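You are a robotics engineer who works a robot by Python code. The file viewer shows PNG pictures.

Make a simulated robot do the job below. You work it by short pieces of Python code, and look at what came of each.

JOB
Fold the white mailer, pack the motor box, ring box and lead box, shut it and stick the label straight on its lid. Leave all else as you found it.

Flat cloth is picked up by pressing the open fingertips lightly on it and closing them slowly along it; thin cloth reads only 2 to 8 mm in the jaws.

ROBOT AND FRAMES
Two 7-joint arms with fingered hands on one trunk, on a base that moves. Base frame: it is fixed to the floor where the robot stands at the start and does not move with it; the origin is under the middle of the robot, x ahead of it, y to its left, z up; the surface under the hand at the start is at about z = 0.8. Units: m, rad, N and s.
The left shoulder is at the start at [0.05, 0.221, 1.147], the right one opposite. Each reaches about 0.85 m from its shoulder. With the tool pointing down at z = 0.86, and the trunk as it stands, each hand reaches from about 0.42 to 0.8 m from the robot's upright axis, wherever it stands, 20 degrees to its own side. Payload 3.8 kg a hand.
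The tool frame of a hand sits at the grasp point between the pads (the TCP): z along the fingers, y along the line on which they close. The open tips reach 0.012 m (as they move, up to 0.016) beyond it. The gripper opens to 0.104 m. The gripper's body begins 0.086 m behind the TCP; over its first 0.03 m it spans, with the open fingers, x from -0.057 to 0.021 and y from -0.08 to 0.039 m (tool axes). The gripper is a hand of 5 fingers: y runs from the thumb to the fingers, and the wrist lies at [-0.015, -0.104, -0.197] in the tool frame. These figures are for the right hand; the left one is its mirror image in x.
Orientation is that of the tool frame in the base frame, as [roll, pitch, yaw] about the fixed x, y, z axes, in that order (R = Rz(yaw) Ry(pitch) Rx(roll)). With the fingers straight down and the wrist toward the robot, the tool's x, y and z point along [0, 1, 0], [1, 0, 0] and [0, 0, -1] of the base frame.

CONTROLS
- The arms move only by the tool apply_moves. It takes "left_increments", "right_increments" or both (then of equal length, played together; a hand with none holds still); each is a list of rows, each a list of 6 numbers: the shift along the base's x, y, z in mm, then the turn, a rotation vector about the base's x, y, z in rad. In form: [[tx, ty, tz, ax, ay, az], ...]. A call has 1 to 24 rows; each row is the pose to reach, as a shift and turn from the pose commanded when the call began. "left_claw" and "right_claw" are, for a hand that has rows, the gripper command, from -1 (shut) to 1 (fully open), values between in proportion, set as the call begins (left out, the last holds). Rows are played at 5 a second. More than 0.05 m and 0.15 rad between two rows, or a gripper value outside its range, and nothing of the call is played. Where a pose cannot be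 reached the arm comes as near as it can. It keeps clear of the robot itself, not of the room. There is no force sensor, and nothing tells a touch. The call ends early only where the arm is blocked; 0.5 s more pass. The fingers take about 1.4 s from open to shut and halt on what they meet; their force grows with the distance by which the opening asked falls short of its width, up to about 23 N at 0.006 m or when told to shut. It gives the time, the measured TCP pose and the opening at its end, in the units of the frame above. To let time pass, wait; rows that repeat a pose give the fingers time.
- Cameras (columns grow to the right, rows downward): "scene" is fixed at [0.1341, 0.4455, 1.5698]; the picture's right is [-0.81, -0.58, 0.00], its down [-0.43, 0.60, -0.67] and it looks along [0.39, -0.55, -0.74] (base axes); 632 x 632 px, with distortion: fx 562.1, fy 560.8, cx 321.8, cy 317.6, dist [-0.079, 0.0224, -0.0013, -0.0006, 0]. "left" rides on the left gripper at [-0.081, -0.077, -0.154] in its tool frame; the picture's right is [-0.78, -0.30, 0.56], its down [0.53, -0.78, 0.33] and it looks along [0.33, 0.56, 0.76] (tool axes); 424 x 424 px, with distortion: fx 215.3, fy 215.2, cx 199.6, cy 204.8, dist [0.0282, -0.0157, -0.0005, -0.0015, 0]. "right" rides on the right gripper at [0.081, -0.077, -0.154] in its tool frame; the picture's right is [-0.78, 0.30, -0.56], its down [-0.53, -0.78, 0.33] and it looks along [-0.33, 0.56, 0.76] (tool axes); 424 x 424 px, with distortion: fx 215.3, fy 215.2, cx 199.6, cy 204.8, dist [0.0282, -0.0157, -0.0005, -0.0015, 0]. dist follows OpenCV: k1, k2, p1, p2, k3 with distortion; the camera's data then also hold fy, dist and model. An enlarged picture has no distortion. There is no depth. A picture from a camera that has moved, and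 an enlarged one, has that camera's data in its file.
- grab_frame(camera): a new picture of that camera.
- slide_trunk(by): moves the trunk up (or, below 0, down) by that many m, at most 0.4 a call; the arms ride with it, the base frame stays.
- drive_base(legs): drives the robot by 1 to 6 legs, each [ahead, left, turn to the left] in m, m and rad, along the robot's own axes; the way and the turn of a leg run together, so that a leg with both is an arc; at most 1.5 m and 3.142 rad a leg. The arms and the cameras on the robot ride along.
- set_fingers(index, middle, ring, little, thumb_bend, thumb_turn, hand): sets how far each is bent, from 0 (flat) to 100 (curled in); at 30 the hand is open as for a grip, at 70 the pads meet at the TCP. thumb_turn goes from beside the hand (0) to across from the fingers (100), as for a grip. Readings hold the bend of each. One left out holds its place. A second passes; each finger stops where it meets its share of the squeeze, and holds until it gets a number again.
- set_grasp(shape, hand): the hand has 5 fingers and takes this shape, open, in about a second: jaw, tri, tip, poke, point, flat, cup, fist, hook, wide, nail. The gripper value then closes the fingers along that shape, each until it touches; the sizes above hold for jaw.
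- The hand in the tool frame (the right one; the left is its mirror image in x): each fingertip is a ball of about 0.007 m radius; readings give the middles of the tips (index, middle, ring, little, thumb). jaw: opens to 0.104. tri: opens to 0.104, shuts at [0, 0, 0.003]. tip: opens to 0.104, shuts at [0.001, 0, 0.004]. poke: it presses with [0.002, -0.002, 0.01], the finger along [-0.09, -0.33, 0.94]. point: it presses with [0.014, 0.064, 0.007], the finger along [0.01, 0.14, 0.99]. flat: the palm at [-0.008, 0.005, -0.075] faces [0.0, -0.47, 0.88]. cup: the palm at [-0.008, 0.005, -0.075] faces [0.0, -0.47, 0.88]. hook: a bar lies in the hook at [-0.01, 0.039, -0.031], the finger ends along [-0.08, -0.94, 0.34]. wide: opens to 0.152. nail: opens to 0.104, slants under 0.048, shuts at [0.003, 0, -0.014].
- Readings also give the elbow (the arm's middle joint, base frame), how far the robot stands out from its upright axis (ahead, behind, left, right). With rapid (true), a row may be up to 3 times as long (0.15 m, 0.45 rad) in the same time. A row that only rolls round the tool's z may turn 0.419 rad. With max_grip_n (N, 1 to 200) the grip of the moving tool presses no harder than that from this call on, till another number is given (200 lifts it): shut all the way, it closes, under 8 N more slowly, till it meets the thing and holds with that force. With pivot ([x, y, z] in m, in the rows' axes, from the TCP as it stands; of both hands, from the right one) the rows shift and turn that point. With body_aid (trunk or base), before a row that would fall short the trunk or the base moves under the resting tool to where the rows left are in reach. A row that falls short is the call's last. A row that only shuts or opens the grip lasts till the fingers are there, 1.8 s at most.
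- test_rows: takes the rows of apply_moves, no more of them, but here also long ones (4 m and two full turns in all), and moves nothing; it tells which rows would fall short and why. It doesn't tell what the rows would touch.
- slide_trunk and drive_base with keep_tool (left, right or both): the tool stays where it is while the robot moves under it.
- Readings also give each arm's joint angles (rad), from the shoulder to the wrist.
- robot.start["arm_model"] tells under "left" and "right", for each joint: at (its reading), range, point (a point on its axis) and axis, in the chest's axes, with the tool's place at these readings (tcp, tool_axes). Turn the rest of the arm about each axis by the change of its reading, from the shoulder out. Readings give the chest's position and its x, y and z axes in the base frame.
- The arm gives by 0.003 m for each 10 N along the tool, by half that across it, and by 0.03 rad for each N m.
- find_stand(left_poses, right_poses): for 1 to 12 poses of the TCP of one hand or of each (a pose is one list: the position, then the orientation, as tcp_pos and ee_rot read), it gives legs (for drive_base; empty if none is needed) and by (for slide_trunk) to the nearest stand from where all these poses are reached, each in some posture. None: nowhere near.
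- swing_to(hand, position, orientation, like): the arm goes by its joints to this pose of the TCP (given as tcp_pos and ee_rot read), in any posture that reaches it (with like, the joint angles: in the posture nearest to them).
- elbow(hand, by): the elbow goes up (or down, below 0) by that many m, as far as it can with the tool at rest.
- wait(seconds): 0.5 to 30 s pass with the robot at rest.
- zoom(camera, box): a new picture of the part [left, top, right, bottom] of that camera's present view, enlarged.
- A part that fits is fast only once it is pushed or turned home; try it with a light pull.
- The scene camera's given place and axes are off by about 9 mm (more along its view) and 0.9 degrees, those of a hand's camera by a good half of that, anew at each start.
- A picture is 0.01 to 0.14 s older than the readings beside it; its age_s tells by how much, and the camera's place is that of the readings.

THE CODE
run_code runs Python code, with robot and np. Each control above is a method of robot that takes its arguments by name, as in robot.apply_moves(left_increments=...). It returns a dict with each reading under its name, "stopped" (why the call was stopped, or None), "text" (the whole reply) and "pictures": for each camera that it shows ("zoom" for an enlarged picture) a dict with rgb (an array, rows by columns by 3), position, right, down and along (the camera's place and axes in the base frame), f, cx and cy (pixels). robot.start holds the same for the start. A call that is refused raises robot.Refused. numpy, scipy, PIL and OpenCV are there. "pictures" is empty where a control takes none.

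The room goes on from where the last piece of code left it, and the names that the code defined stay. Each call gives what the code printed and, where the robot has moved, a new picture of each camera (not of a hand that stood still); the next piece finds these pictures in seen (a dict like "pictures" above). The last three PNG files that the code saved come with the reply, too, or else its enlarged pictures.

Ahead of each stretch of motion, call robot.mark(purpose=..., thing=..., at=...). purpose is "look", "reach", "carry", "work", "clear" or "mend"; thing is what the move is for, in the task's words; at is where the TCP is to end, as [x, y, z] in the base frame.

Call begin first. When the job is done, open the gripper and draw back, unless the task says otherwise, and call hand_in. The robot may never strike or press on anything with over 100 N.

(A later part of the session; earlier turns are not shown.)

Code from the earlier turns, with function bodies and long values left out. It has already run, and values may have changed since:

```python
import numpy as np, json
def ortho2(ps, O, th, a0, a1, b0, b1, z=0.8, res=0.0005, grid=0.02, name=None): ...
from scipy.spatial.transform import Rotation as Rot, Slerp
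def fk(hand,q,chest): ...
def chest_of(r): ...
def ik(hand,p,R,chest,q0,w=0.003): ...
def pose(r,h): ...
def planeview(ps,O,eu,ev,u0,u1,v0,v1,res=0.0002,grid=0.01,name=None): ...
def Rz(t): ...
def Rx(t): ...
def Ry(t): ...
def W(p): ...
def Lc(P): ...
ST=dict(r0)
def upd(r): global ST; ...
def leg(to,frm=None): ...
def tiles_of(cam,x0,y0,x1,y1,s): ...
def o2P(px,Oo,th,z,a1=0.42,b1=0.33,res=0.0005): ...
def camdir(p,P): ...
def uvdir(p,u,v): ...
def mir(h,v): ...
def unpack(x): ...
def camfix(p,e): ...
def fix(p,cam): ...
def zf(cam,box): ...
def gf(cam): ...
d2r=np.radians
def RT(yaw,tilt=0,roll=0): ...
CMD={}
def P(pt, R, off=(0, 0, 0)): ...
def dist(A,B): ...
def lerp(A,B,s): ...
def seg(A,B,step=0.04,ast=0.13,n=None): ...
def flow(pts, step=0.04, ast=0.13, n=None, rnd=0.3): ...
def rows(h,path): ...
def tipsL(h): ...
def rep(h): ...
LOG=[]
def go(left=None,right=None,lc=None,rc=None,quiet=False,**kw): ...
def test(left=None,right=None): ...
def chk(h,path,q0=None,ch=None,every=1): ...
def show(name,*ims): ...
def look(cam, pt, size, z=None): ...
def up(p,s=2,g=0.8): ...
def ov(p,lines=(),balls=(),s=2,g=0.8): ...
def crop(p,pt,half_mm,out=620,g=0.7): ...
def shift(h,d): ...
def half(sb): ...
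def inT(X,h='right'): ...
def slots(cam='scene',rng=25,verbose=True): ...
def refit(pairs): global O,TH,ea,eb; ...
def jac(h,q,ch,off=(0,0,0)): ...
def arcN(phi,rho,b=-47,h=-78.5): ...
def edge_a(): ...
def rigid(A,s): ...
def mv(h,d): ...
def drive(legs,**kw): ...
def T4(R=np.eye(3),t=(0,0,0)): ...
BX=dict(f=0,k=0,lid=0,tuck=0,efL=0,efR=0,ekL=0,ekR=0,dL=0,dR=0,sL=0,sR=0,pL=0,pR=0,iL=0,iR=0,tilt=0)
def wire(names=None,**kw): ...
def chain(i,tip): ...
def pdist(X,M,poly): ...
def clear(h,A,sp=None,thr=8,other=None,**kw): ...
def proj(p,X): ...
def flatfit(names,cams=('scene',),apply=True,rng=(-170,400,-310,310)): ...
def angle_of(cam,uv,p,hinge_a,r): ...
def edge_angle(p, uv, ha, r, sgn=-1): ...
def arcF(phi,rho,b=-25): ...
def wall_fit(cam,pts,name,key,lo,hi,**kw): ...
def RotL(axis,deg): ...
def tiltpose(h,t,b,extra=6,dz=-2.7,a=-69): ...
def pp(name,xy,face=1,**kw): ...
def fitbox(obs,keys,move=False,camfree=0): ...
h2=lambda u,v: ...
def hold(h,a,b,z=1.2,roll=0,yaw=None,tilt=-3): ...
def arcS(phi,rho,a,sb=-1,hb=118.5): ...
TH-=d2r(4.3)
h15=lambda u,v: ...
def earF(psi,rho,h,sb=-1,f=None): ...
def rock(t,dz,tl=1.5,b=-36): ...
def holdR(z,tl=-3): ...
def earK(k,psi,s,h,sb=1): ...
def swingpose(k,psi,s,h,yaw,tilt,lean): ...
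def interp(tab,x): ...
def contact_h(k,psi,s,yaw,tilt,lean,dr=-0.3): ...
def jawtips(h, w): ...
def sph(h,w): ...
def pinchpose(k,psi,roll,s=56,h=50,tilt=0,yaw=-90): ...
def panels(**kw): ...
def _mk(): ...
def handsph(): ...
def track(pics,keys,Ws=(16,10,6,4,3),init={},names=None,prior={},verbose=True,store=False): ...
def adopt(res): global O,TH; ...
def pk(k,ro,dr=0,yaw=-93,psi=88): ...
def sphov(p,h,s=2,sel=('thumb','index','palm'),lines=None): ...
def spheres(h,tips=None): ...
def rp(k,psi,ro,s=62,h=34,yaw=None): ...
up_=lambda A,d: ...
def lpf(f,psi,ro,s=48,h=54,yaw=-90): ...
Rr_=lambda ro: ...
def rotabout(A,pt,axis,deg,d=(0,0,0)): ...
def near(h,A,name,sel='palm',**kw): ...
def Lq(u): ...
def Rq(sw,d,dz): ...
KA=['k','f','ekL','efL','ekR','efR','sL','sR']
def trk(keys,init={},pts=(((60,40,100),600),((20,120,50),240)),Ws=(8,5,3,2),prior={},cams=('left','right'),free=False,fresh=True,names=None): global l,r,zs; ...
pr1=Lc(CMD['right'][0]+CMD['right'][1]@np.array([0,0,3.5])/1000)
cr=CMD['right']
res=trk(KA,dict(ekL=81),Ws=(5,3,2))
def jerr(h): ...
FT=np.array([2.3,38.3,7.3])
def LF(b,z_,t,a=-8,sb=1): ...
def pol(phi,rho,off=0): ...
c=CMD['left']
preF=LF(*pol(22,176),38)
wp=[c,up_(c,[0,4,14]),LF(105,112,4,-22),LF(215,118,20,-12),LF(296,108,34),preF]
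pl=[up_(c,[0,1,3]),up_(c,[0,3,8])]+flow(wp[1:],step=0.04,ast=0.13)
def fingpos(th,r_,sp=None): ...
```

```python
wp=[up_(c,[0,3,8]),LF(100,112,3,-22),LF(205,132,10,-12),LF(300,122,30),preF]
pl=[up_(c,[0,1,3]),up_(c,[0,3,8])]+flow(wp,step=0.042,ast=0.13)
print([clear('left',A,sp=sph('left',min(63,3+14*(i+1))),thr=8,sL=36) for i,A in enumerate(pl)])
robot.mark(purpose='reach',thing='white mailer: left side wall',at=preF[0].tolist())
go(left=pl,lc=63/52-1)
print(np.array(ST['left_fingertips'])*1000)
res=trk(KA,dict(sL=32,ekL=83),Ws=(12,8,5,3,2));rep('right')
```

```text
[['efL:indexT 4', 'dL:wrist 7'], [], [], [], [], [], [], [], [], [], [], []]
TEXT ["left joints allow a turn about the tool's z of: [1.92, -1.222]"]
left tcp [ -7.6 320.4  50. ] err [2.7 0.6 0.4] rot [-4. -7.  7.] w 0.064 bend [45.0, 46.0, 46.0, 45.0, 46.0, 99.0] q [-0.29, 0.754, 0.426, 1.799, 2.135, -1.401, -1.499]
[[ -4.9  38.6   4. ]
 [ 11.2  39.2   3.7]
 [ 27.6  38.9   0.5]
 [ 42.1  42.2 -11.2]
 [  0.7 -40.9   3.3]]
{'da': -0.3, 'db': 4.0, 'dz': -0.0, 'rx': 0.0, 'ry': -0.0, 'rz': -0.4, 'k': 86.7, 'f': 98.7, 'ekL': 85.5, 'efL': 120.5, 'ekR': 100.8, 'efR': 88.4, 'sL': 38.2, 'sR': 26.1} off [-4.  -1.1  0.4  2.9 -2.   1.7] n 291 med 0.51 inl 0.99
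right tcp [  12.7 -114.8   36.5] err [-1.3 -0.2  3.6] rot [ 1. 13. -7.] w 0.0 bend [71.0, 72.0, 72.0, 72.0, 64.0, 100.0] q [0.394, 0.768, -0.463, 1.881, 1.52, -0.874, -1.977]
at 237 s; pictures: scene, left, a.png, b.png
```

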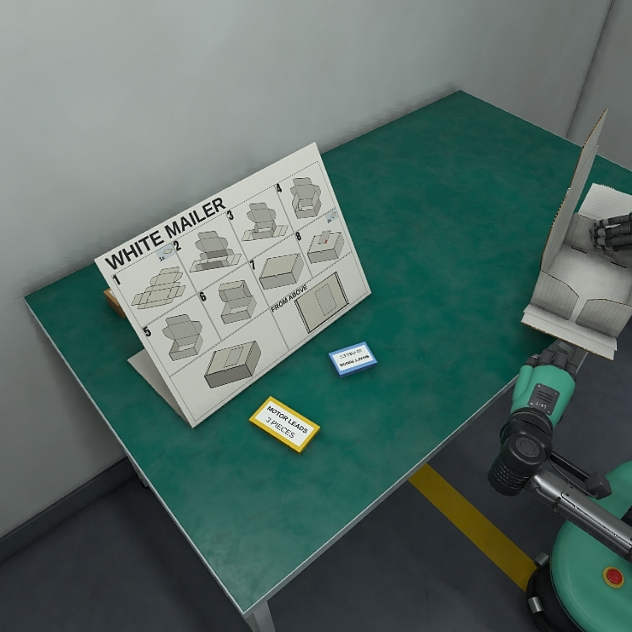

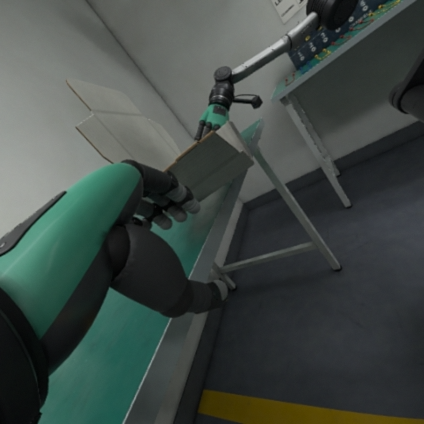

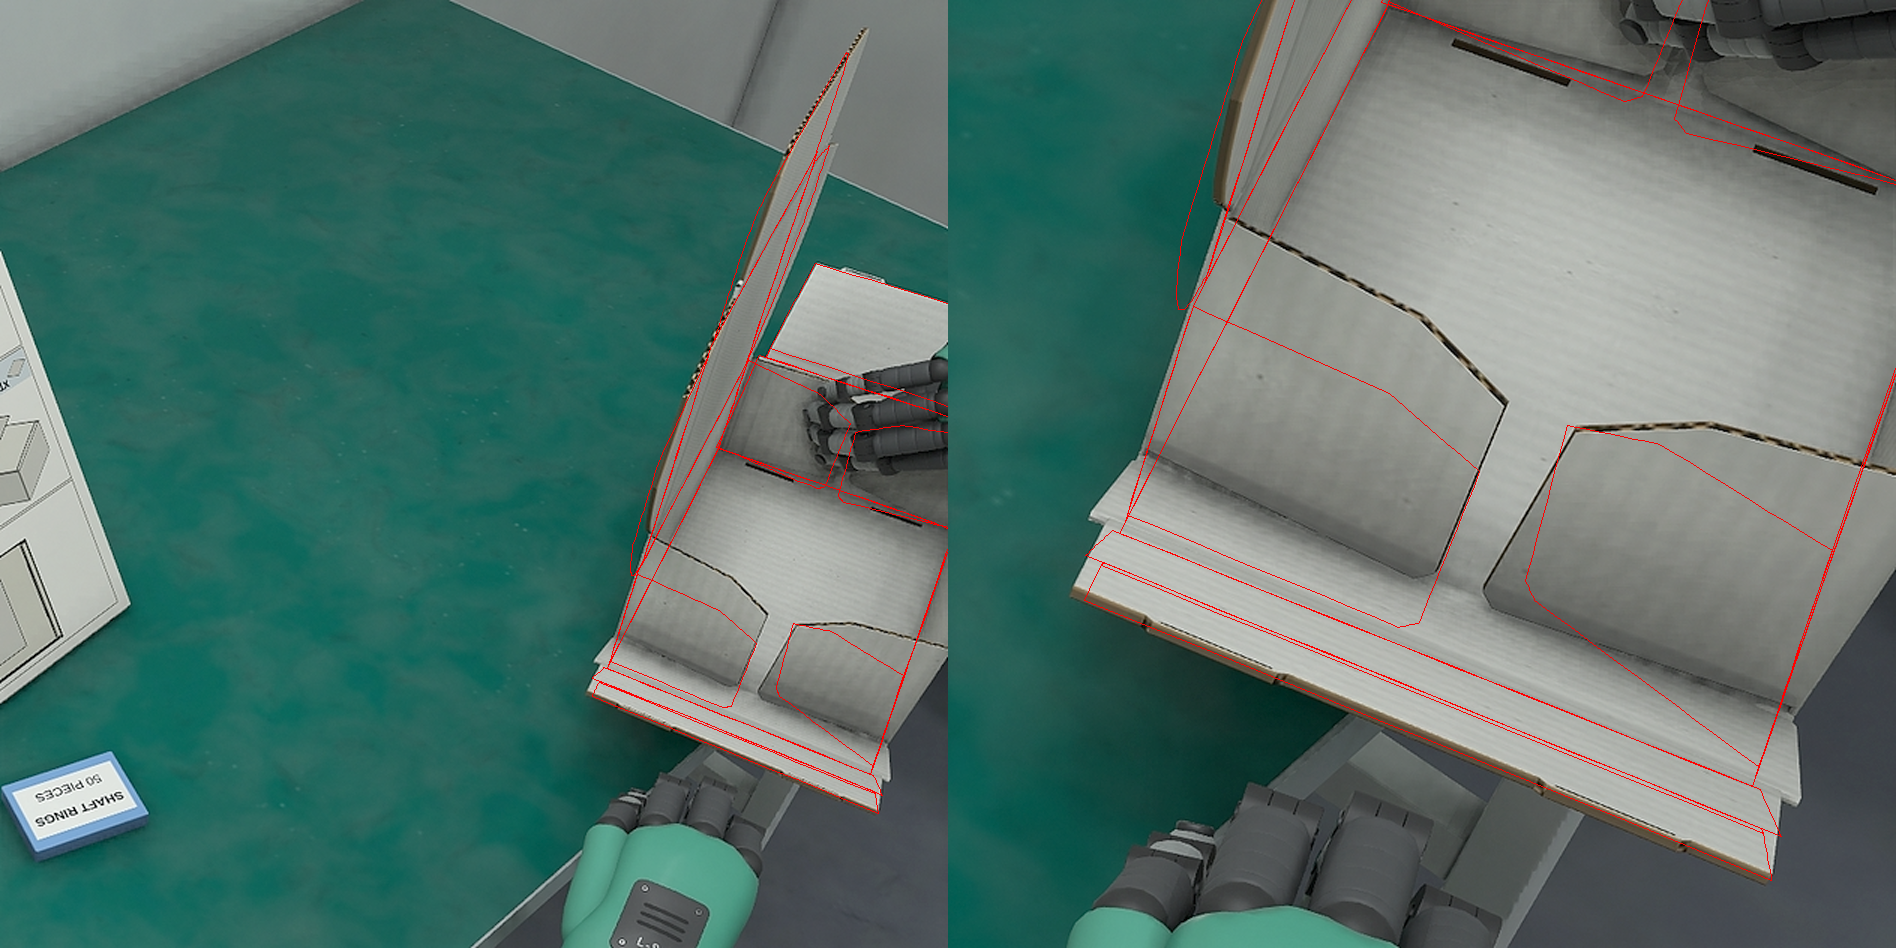

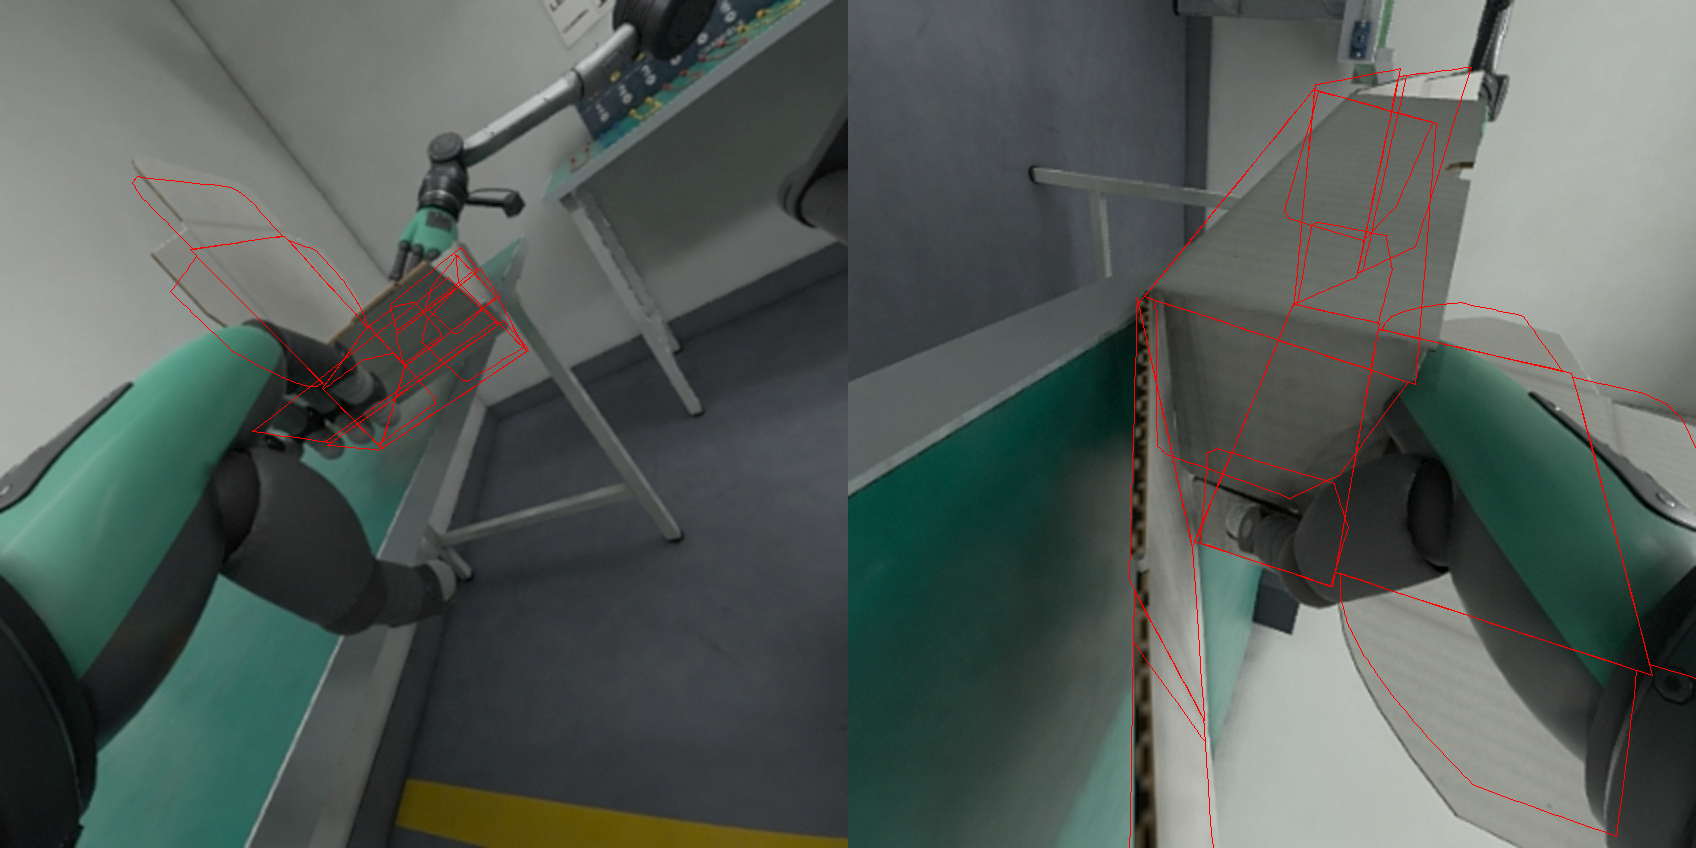

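```python
res=trk(KA,dict(rx=5,dz=10,db=3,sL=30,ekL=83,efL=84,f=87,k=88,sR=32,ekR=88,efR=86),Ws=(12,8,5,3,2),free=True,fresh=False,prior=dict(dz=0.1,rx=0.1,ry=0.5))
```

```text
{'da': 0.7, 'db': 9.5, 'dz': 15.2, 'rx': 5.9, 'ry': -0.1, 'rz': -0.8, 'k': 87.1, 'f': 87.8, 'ekL': 80.2, 'efL': 81.1, 'ekR': 100.9, 'efR': 82.4, 'sL': 26.5, 'sR': 31.9} off [-0.9  0.4 -0.1  0.6 -2.3 -2.8] n 450 med 0.24 inl 1.00
at 237 s; pictures: a.png, b.png
```

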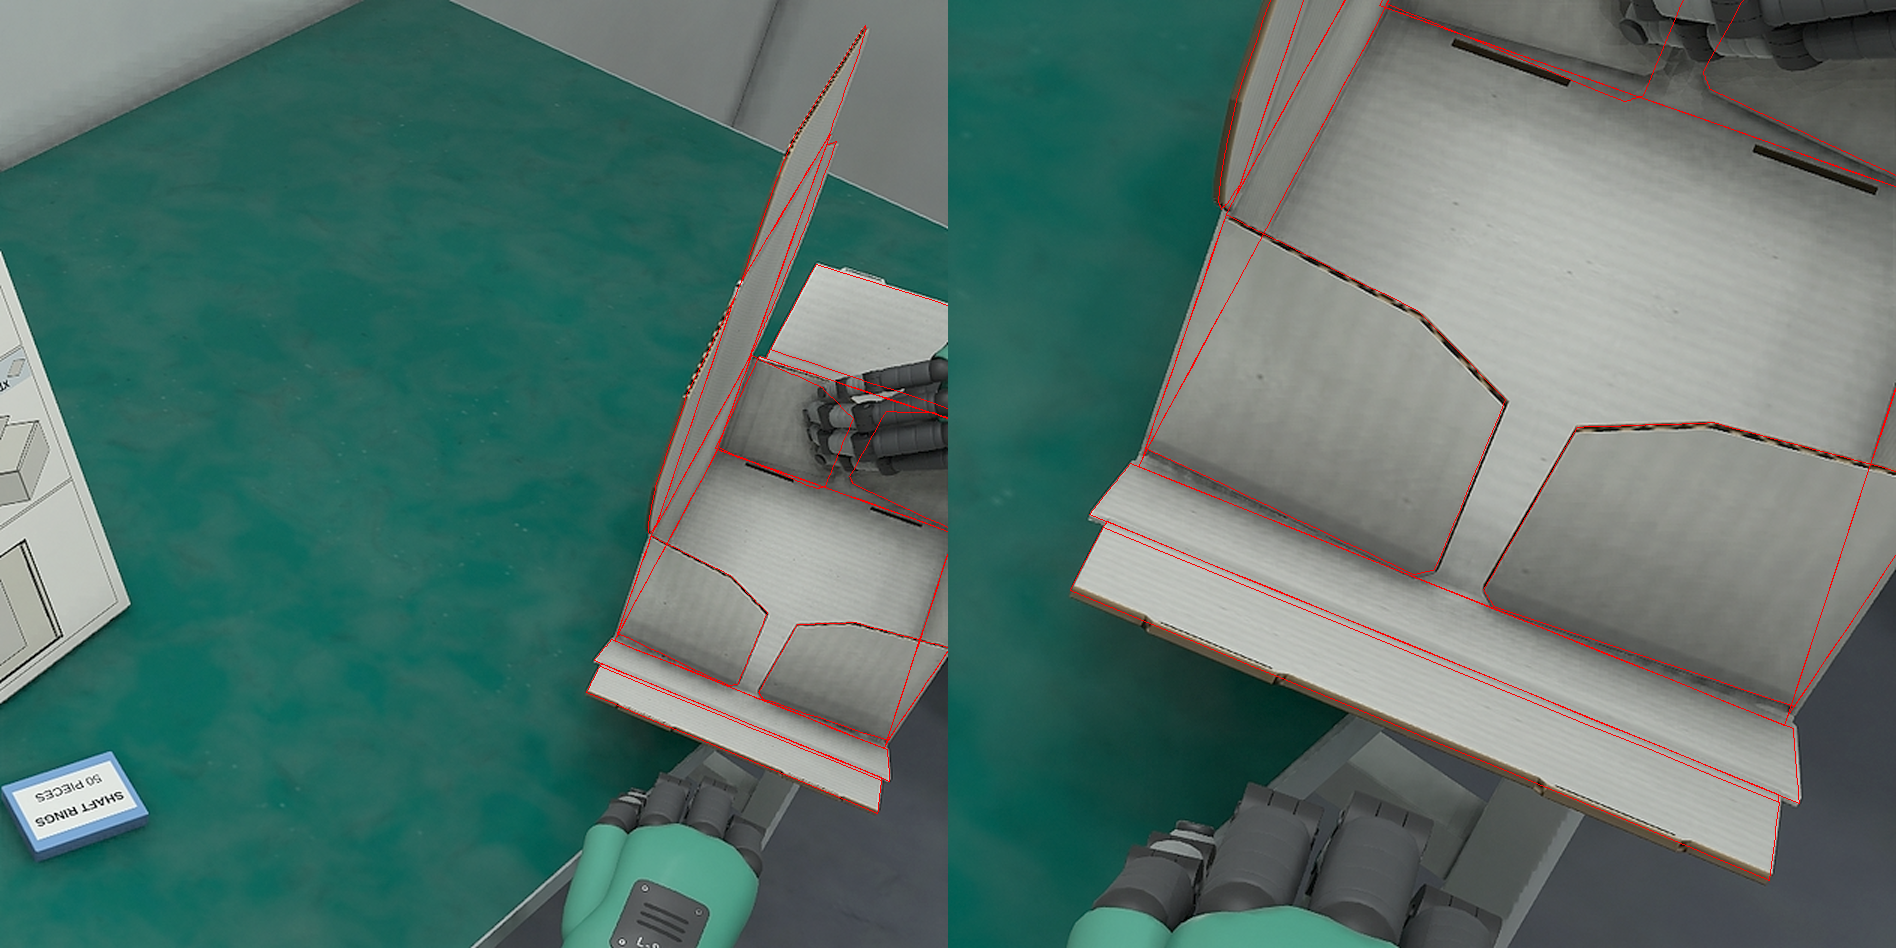

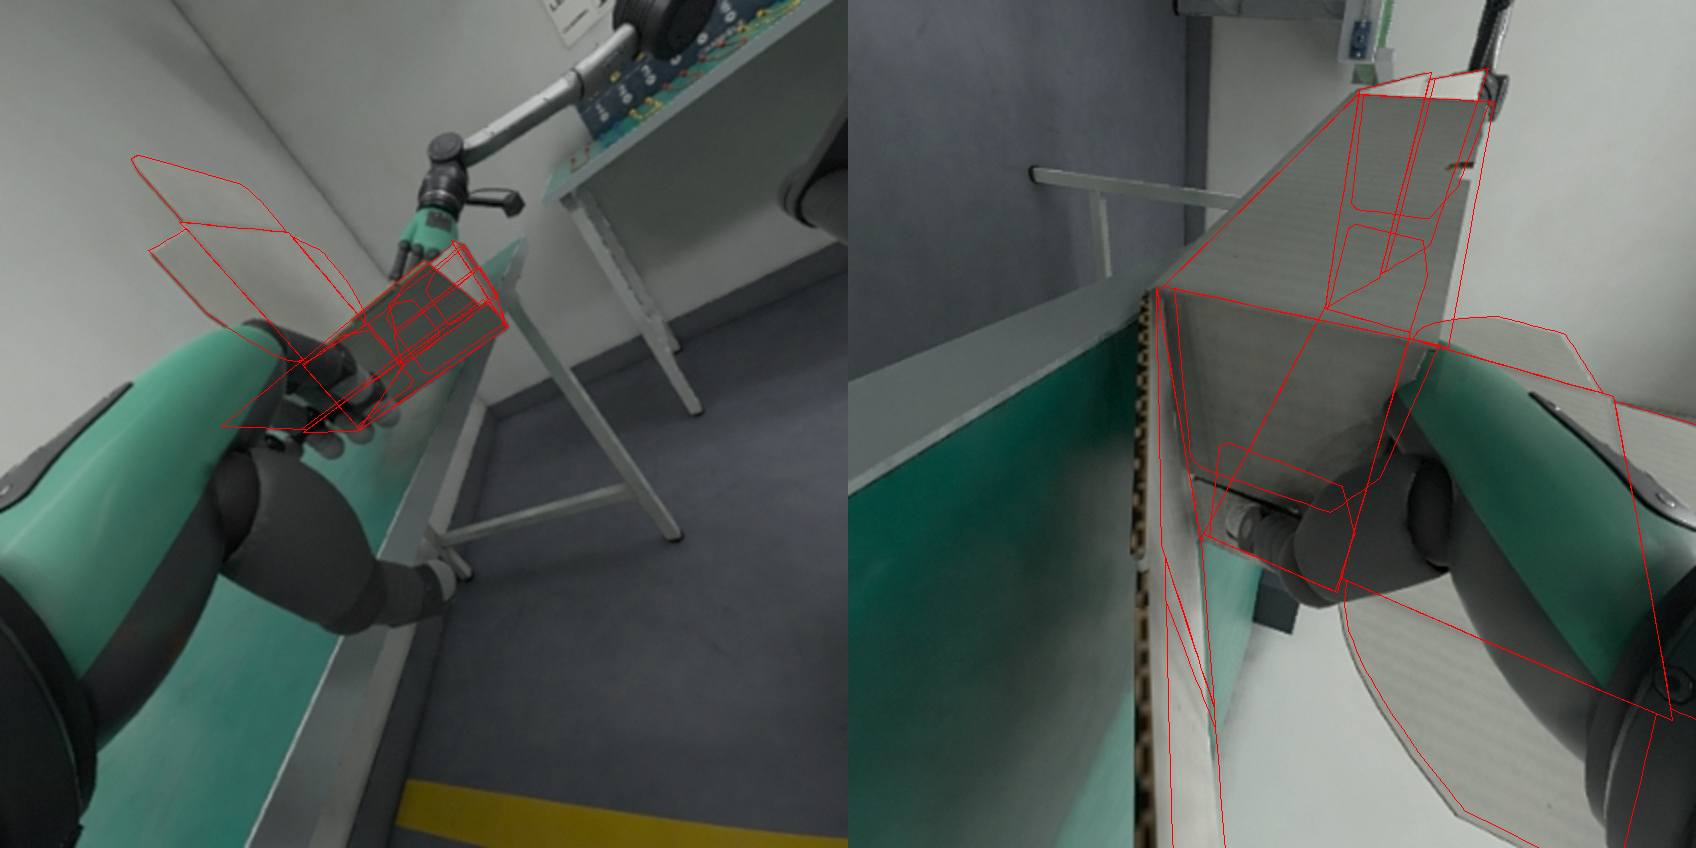

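```python
FT=np.array([3.1,38.9,3.9])
BX.update(k=87.1,f=87.8,ekL=82,efL=82,sL=26.5,ekR=90,efR=83)
kw=dict(rx=5.9,dz=12.5,db=6.3,rz=-0.8)
print(pp('iL',[74.6,0],0,**kw))
for t in(26,30,34):
    A=LF(272,101,t);print(t,near('left',A,'iL',('index','middle','ring'),**kw),clear('left',A,thr=3,**kw))
E=[(262,112),(255,115),(246,119),(237,122),(227,125),(213,134),(196,144),(178,151),(158,156),(138,157)]
tipp=[(285,86,34),(279,100,30)]+[(b+9.5,z_-11-0.5*i,29+0.7*i) for i,(b,z_) in enumerate(E)]
pl=[LF(*x) for x in tipp]
for x,A in zip(tipp,pl): print(x,clear('left',A,thr=10,other=(pose(ST,'right'),None),sL=88) if x[0]<160 else '')
chk('left',pl,every=4)
```

```text
[  3.643 262.487 112.161]
26 (np.float64(0.1), [-0.0, 271.0, 110.0]) ['iL:middle2 0']
30 (np.float64(0.8), [-0.0, 272.0, 110.0]) ['iL:middle2 1']
34 (np.float64(1.4), [-0.0, 273.0, 110.0]) ['iL:middle2 1']
(285, 86, 34) 
(279, 100, 30) 
(271.5, 101.0, 29.0) 
(264.5, 103.5, 29.7) 
(255.5, 107.0, 30.4) 
(246.5, 109.5, 31.1) 
(236.5, 112.0, 31.8) 
(222.5, 120.5, 32.5) 
(205.5, 130.0, 33.2) 
(187.5, 136.5, 33.9) 
(167.5, 141.0, 34.6) 
(147.5, 141.5, 35.3) []
0 [-0.32  0.8   0.47  1.88  2.1  -1.38 -1.41] e0.0 elb [-321.  570.  161.] wr [  4. 516. 173.]
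4 [-0.3   0.86  0.44  2.    2.05 -1.3  -1.27] e0.0 elb [-309.  577.  171.] wr [  4. 481. 208.]
8 [-0.2   0.87  0.33  2.07  2.03 -1.19 -1.17] e0.0 elb [-291.  571.  167.] wr [  4. 436. 220.]
11 [-0.05  0.87  0.13  2.11  1.96 -1.06 -1.07] e0.0 elb [-266.  558.  158.] wr [  4. 381. 223.]
at 237 s; pictures: none, as the robot has not moved
```

```python
robot.mark(purpose='work',thing='white mailer: roll left side wall',at=LF(106,45,25)[0].tolist())
go(left=pl);rep('right')
res=trk(KA,dict(rx=1,dz=2,db=3,sL=83,ekL=87,efL=87,f=87,k=87.5),Ws=(14,8,5,3,2),free=True,prior=dict(dz=0.3,rx=0.3,ry=1))
```

```text
TEXT ["left joints allow a turn about the tool's z of: [2.618, -1.047]"]
left tcp [-10.8 179.9 122.8] err [ 0.3 -1.6  0.6] rot [-6. -1. -0.] w 0.0639 bend [45.0, 47.0, 46.0, 45.0, 45.0, 99.0] q [-0.059, 0.876, 0.127, 2.115, 1.972, -1.051, -1.086]
right tcp [  13.4 -114.4   37.2] err [-0.5  0.2  4.3] rot [ 1. 13. -7.] w 0.0 bend [72.0, 72.0, 71.0, 72.0, 64.0, 100.0] q [0.394, 0.768, -0.463, 1.88, 1.518, -0.874, -1.979]
{'da': 0.3, 'db': 3.8, 'dz': 5.5, 'rx': 1.5, 'ry': 0.1, 'rz': -0.6, 'k': 86.8, 'f': 98.9, 'ekL': 80.3, 'efL': 82.6, 'ekR': 88.0, 'efR': 83.9, 'sL': 83.8, 'sR': 32.3} off [-1.7 -0.4  0.8 -0.3 -2.1 -1.6] n 348 med 0.27 inl 1.00
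at 240 s; pictures: scene, left, a.png, b.png
```

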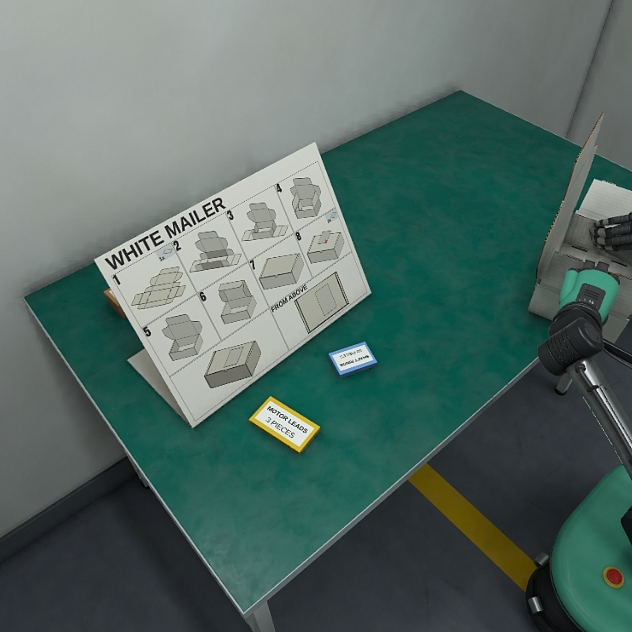

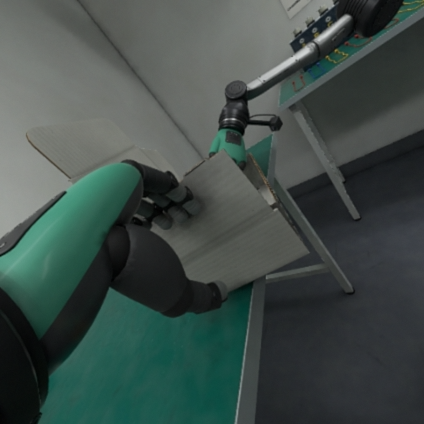

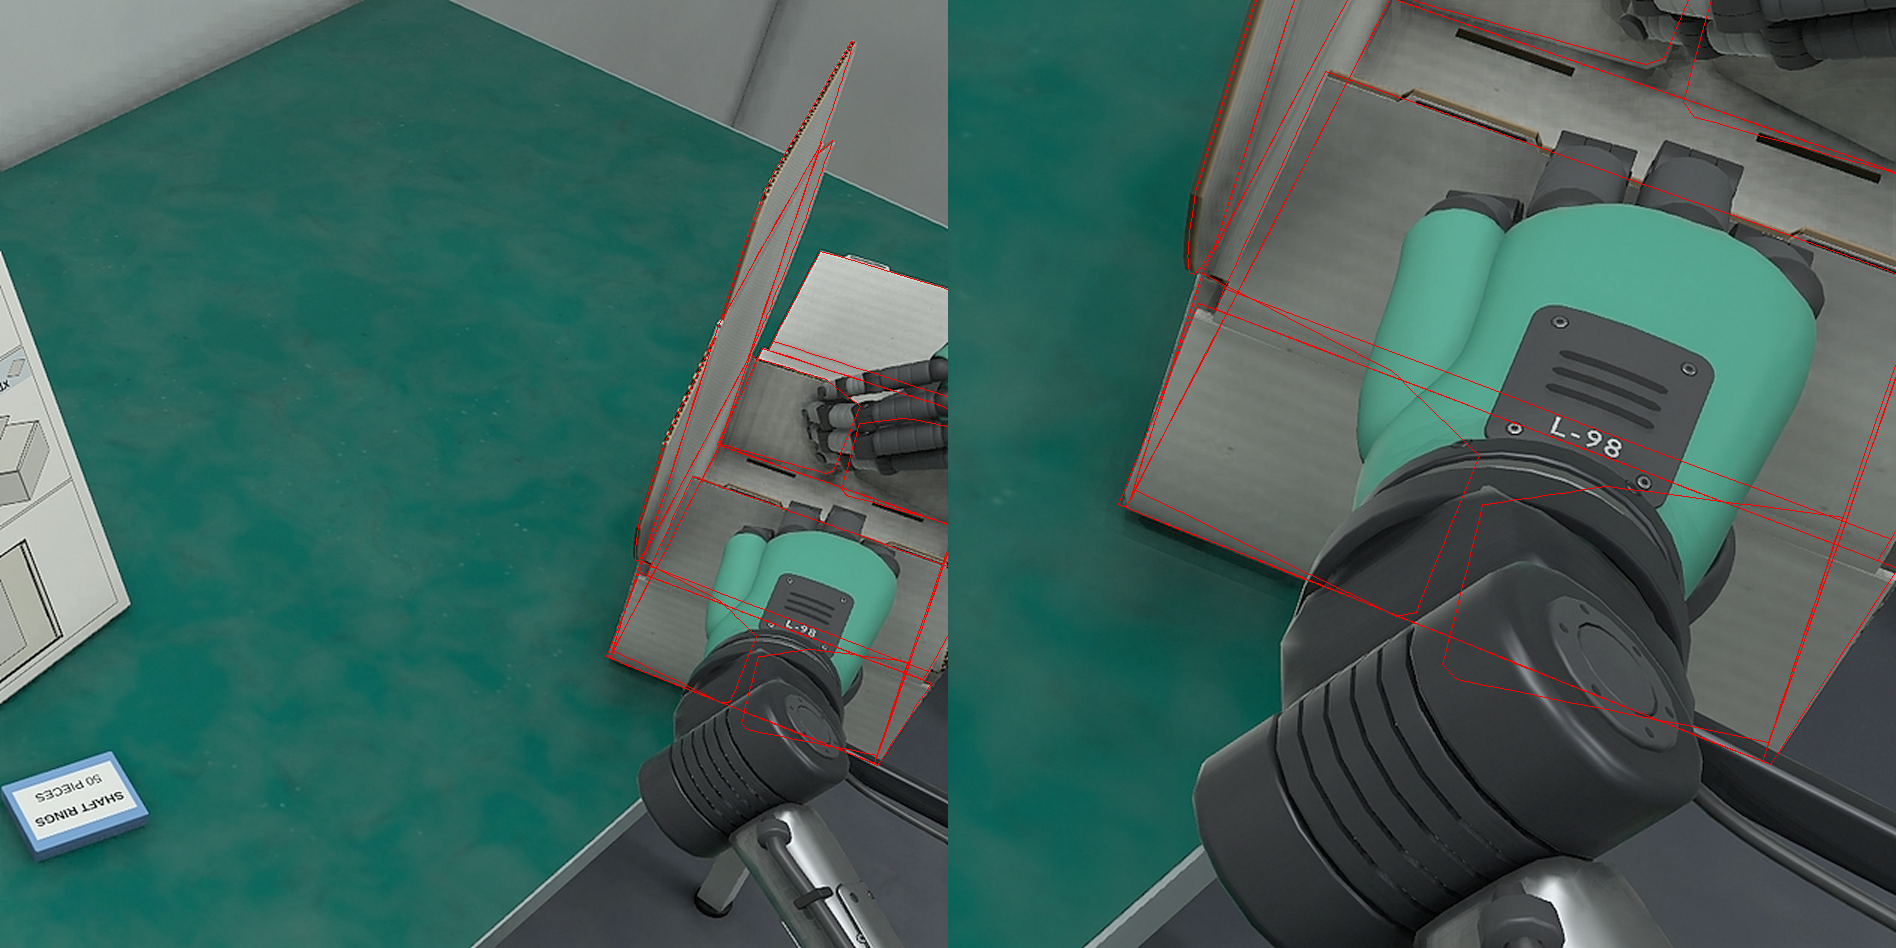

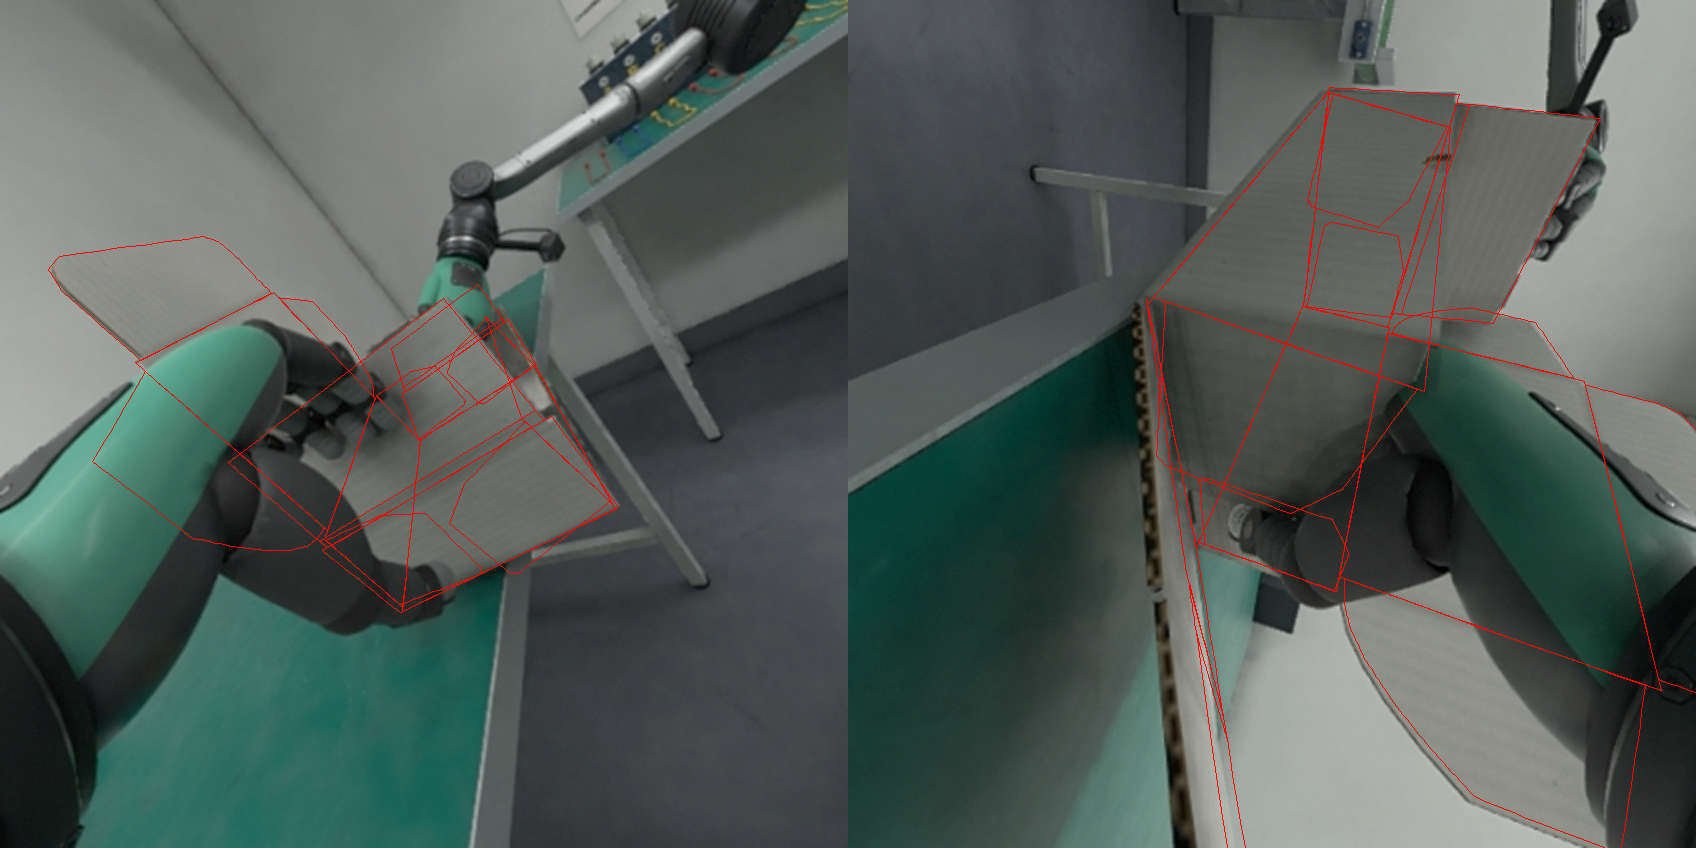

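```python
DB=1.5
def rollpose(th,r_,tmax=35,D=79.8,sb=1,a=-8,db=None,ft=None):
    db=DB if db is None else db
    b,z_=fingpos(th,r_);u=122-b;t=min(tmax,np.degrees(np.arccos(min(0.995,(u+9.2)/D))));return (sb*b+db,z_,t)
RP=[(0,62),(10,59),(22,57),(36,56),(50,56),(64,58),(78,60),(92,61),(106,62),(118,64)]
tp=[(139,141.5,35)]+[rollpose(*x) for x in RP]
pl=[LF(*x) for x in tp]
for x,A,y in zip(tp,pl,[(0,0)]+RP): print(np.round(x,1),Lc(A[0]+A[1]@np.array([0.7,-40.9,3.3])/1000).round(0),clear('left',A,thr=4,other=(pose(ST,'right'),None),sL=90,pL=y[0]/2,iL=y[0]/2,db=DB,efL=90,ekL=90))
print([round(dist(a,b)[1],2) for a,b in zip([CMD['left']]+pl,pl)])
```

```text
[139.  141.5  35. ] [-10. 205.  96.] []
[132.  148.8  35. ] [-10. 198. 103.] ['iL:indexT -0']
[121.  146.3  35. ] [-10. 187. 101.] ['iL:indexT -0']
[108.6 142.6  35. ] [-10. 174.  97.] ['iL:indexT -0']
[ 95.1 136.7  35. ] [-10. 161.  91.] ['iL:indexT -1']
[ 82.9 128.5  35. ] [-10. 149.  83.] ['iL:indexT -1']
[ 71.1 118.7  35. ] [-10. 137.  73.] ['sL:thumbT 3', 'iL:indexT -1']
[ 61.8 105.8  27.3] [-10. 133.  70.] ['efL:thumbT 3', 'sL:thumbT -0', 'iL:indexT -1']
[56.8 90.8 17.9] [-10. 133.  67.] ['efL:thumbT 3', 'sL:thumbT -1', 'iL:indexT -1']
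[55.5 74.8 14.6] [-10. 133.  55.] ['efL:thumbT 3', 'sL:thumbT -1', 'iL:indexT -1']
[56.5 60.5 17.2] [-10. 133.  37.] ['efL:thumbT 3', 'sL:thumbT -1', 'iL:middleT -1']
[0.01, 0.0, 0.0, 0.0, 0.0, 0.0, 0.0, 0.13, 0.16, 0.06, 0.05]
at 240 s; pictures: none, as the robot has not moved
```

```python
go(left=pl[:6]);rep('right')
BX.update(sL=90,ekL=90,efL=90,f=87,k=87)
KB=['k','f','sL','pL','iL','sR']
res=trk(KB,dict(rx=0.5,dz=2,db=1,pL=24,iL=22),Ws=(12,8,5,3,2),free=True,prior=dict(dz=0.3,rx=0.3,ry=1,f=1,sL=.3))
```

```text
TEXT ["left joints allow a turn about the tool's z of: [2.793, -2.269]"]
left tcp [ -9.2 118.9 109.4] err [ 1.9  1.9 -0. ] rot [-3. -5.  1.] w 0.0631 bend [46.0, 46.0, 46.0, 45.0, 45.0, 99.0] q [0.15, 0.824, -0.154, 2.103, 1.794, -0.941, -0.97]
right tcp [  13.5 -113.9   37.1] err [-0.5  0.7  4.2] rot [ 3. 12. -5.] w 0.0005 bend [72.0, 72.0, 71.0, 72.0, 64.0, 100.0] q [0.394, 0.768, -0.464, 1.88, 1.518, -0.874, -1.976]
{'da': 0.8, 'db': 1.9, 'dz': 2.8, 'rx': 0.7, 'ry': -0.4, 'rz': -0.5, 'k': 86.5, 'f': 85.8, 'sL': 93.9, 'pL': 14.8, 'iL': 29.6, 'sR': 31.7} off [-1.1  0.1  1.4 -0.1 -1.6 -0.4] n 259 med 0.27 inl 1.00
at 241 s; pictures: scene, left, a.png, b.png
```

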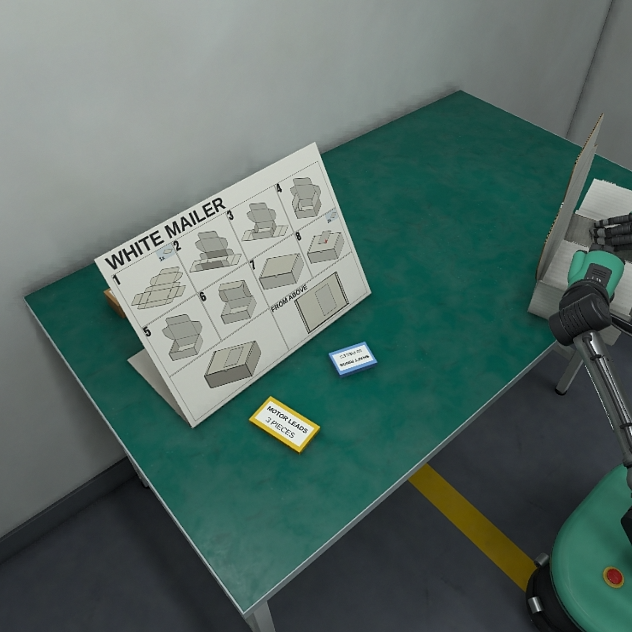

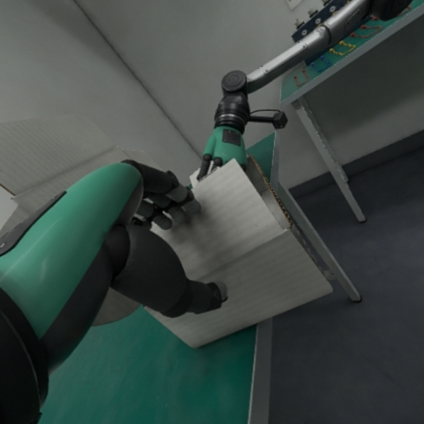

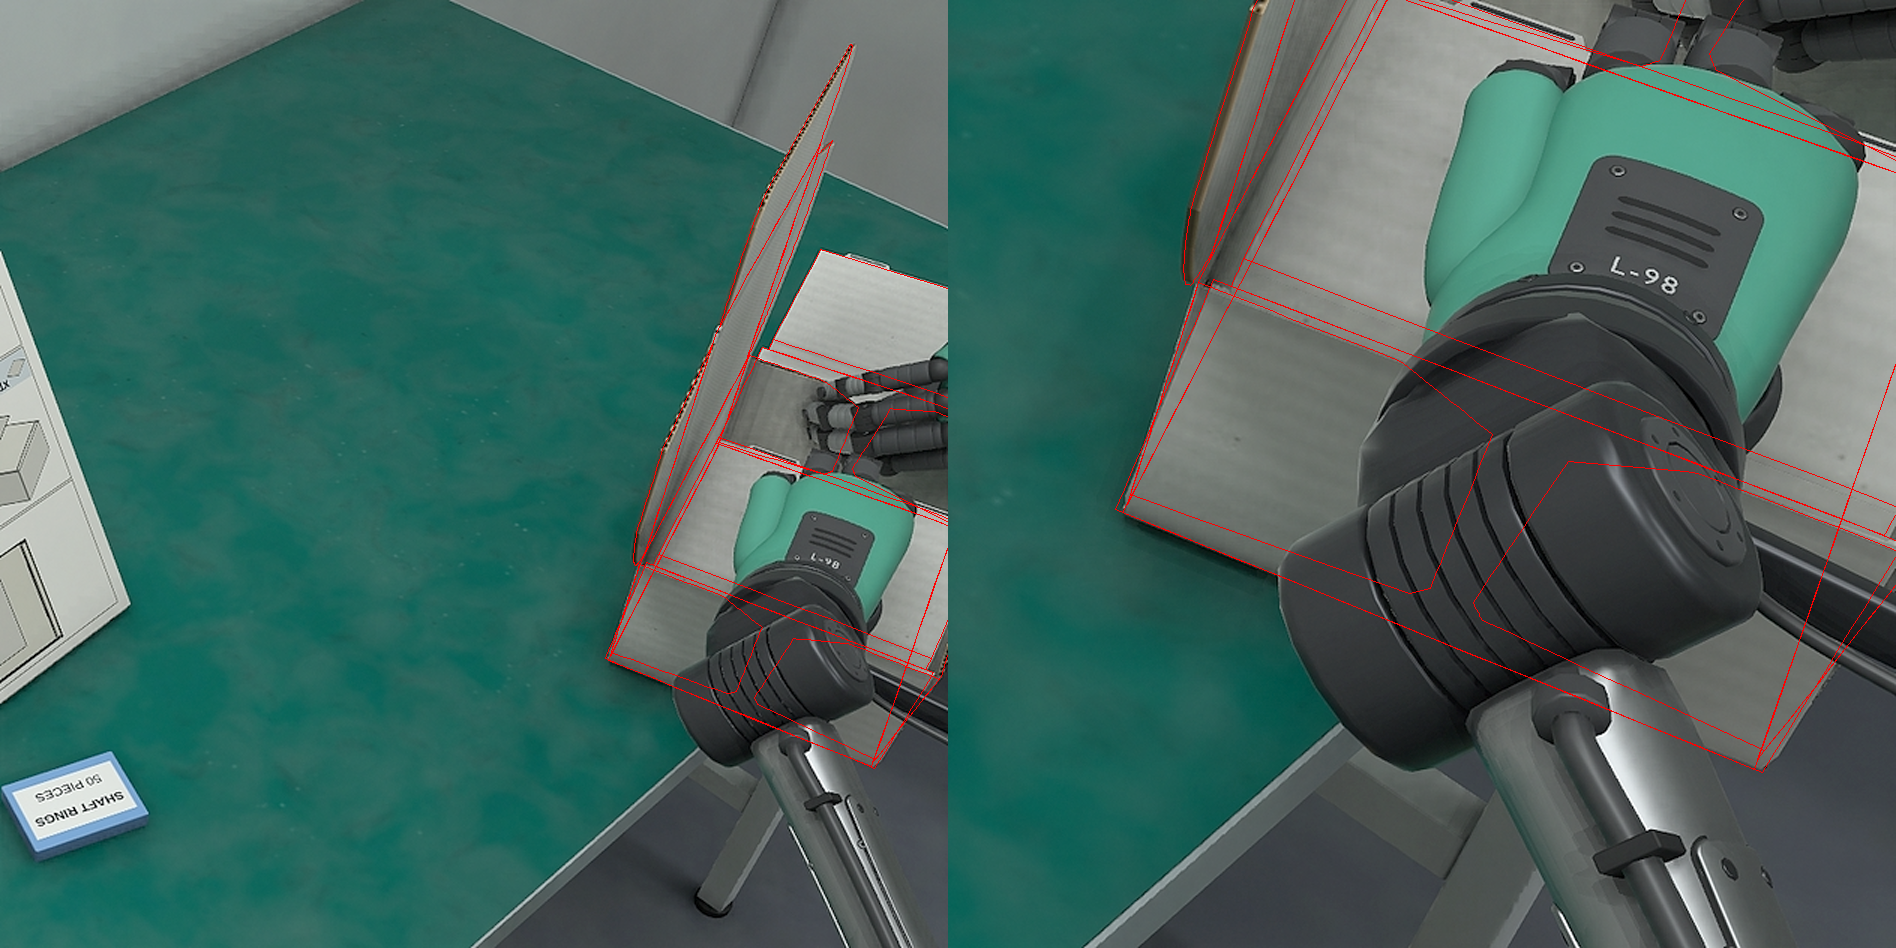

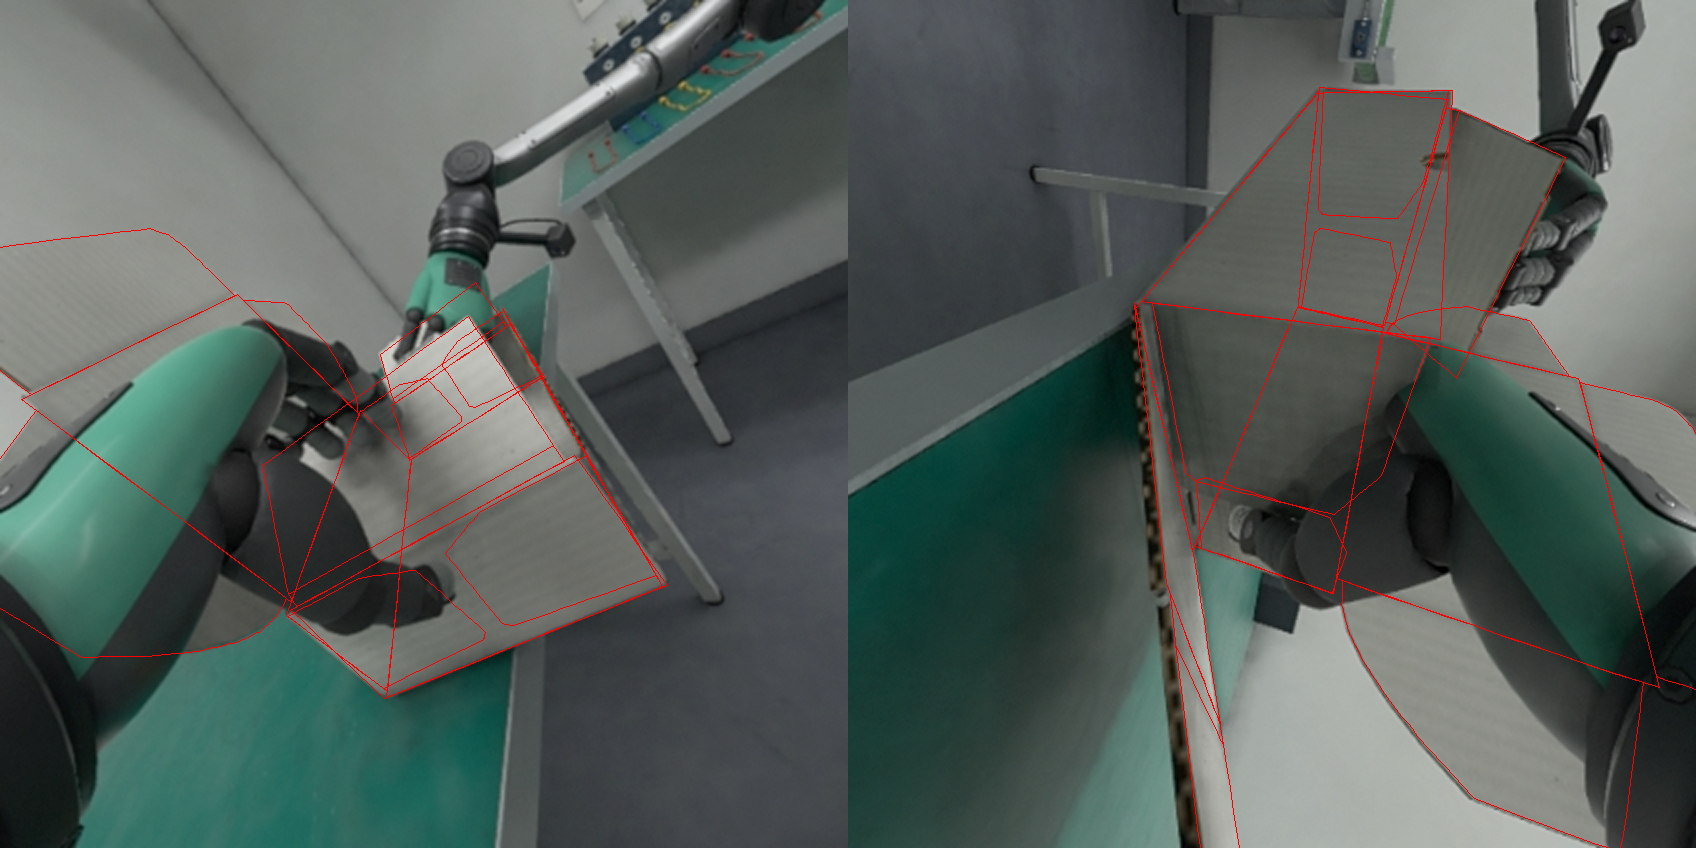

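```python
show('a',up(look('scene',[72,116,80],70),1.3,0.6),up(look('scene',[-72,112,80],90),1.3,0.6))
show('b',up(look('left',[-78,116,72],60),2,0.6),up(look('right',[-70,105,80],120),2,0.6))
```

```text
at 241 s; pictures: a.png, b.png
```

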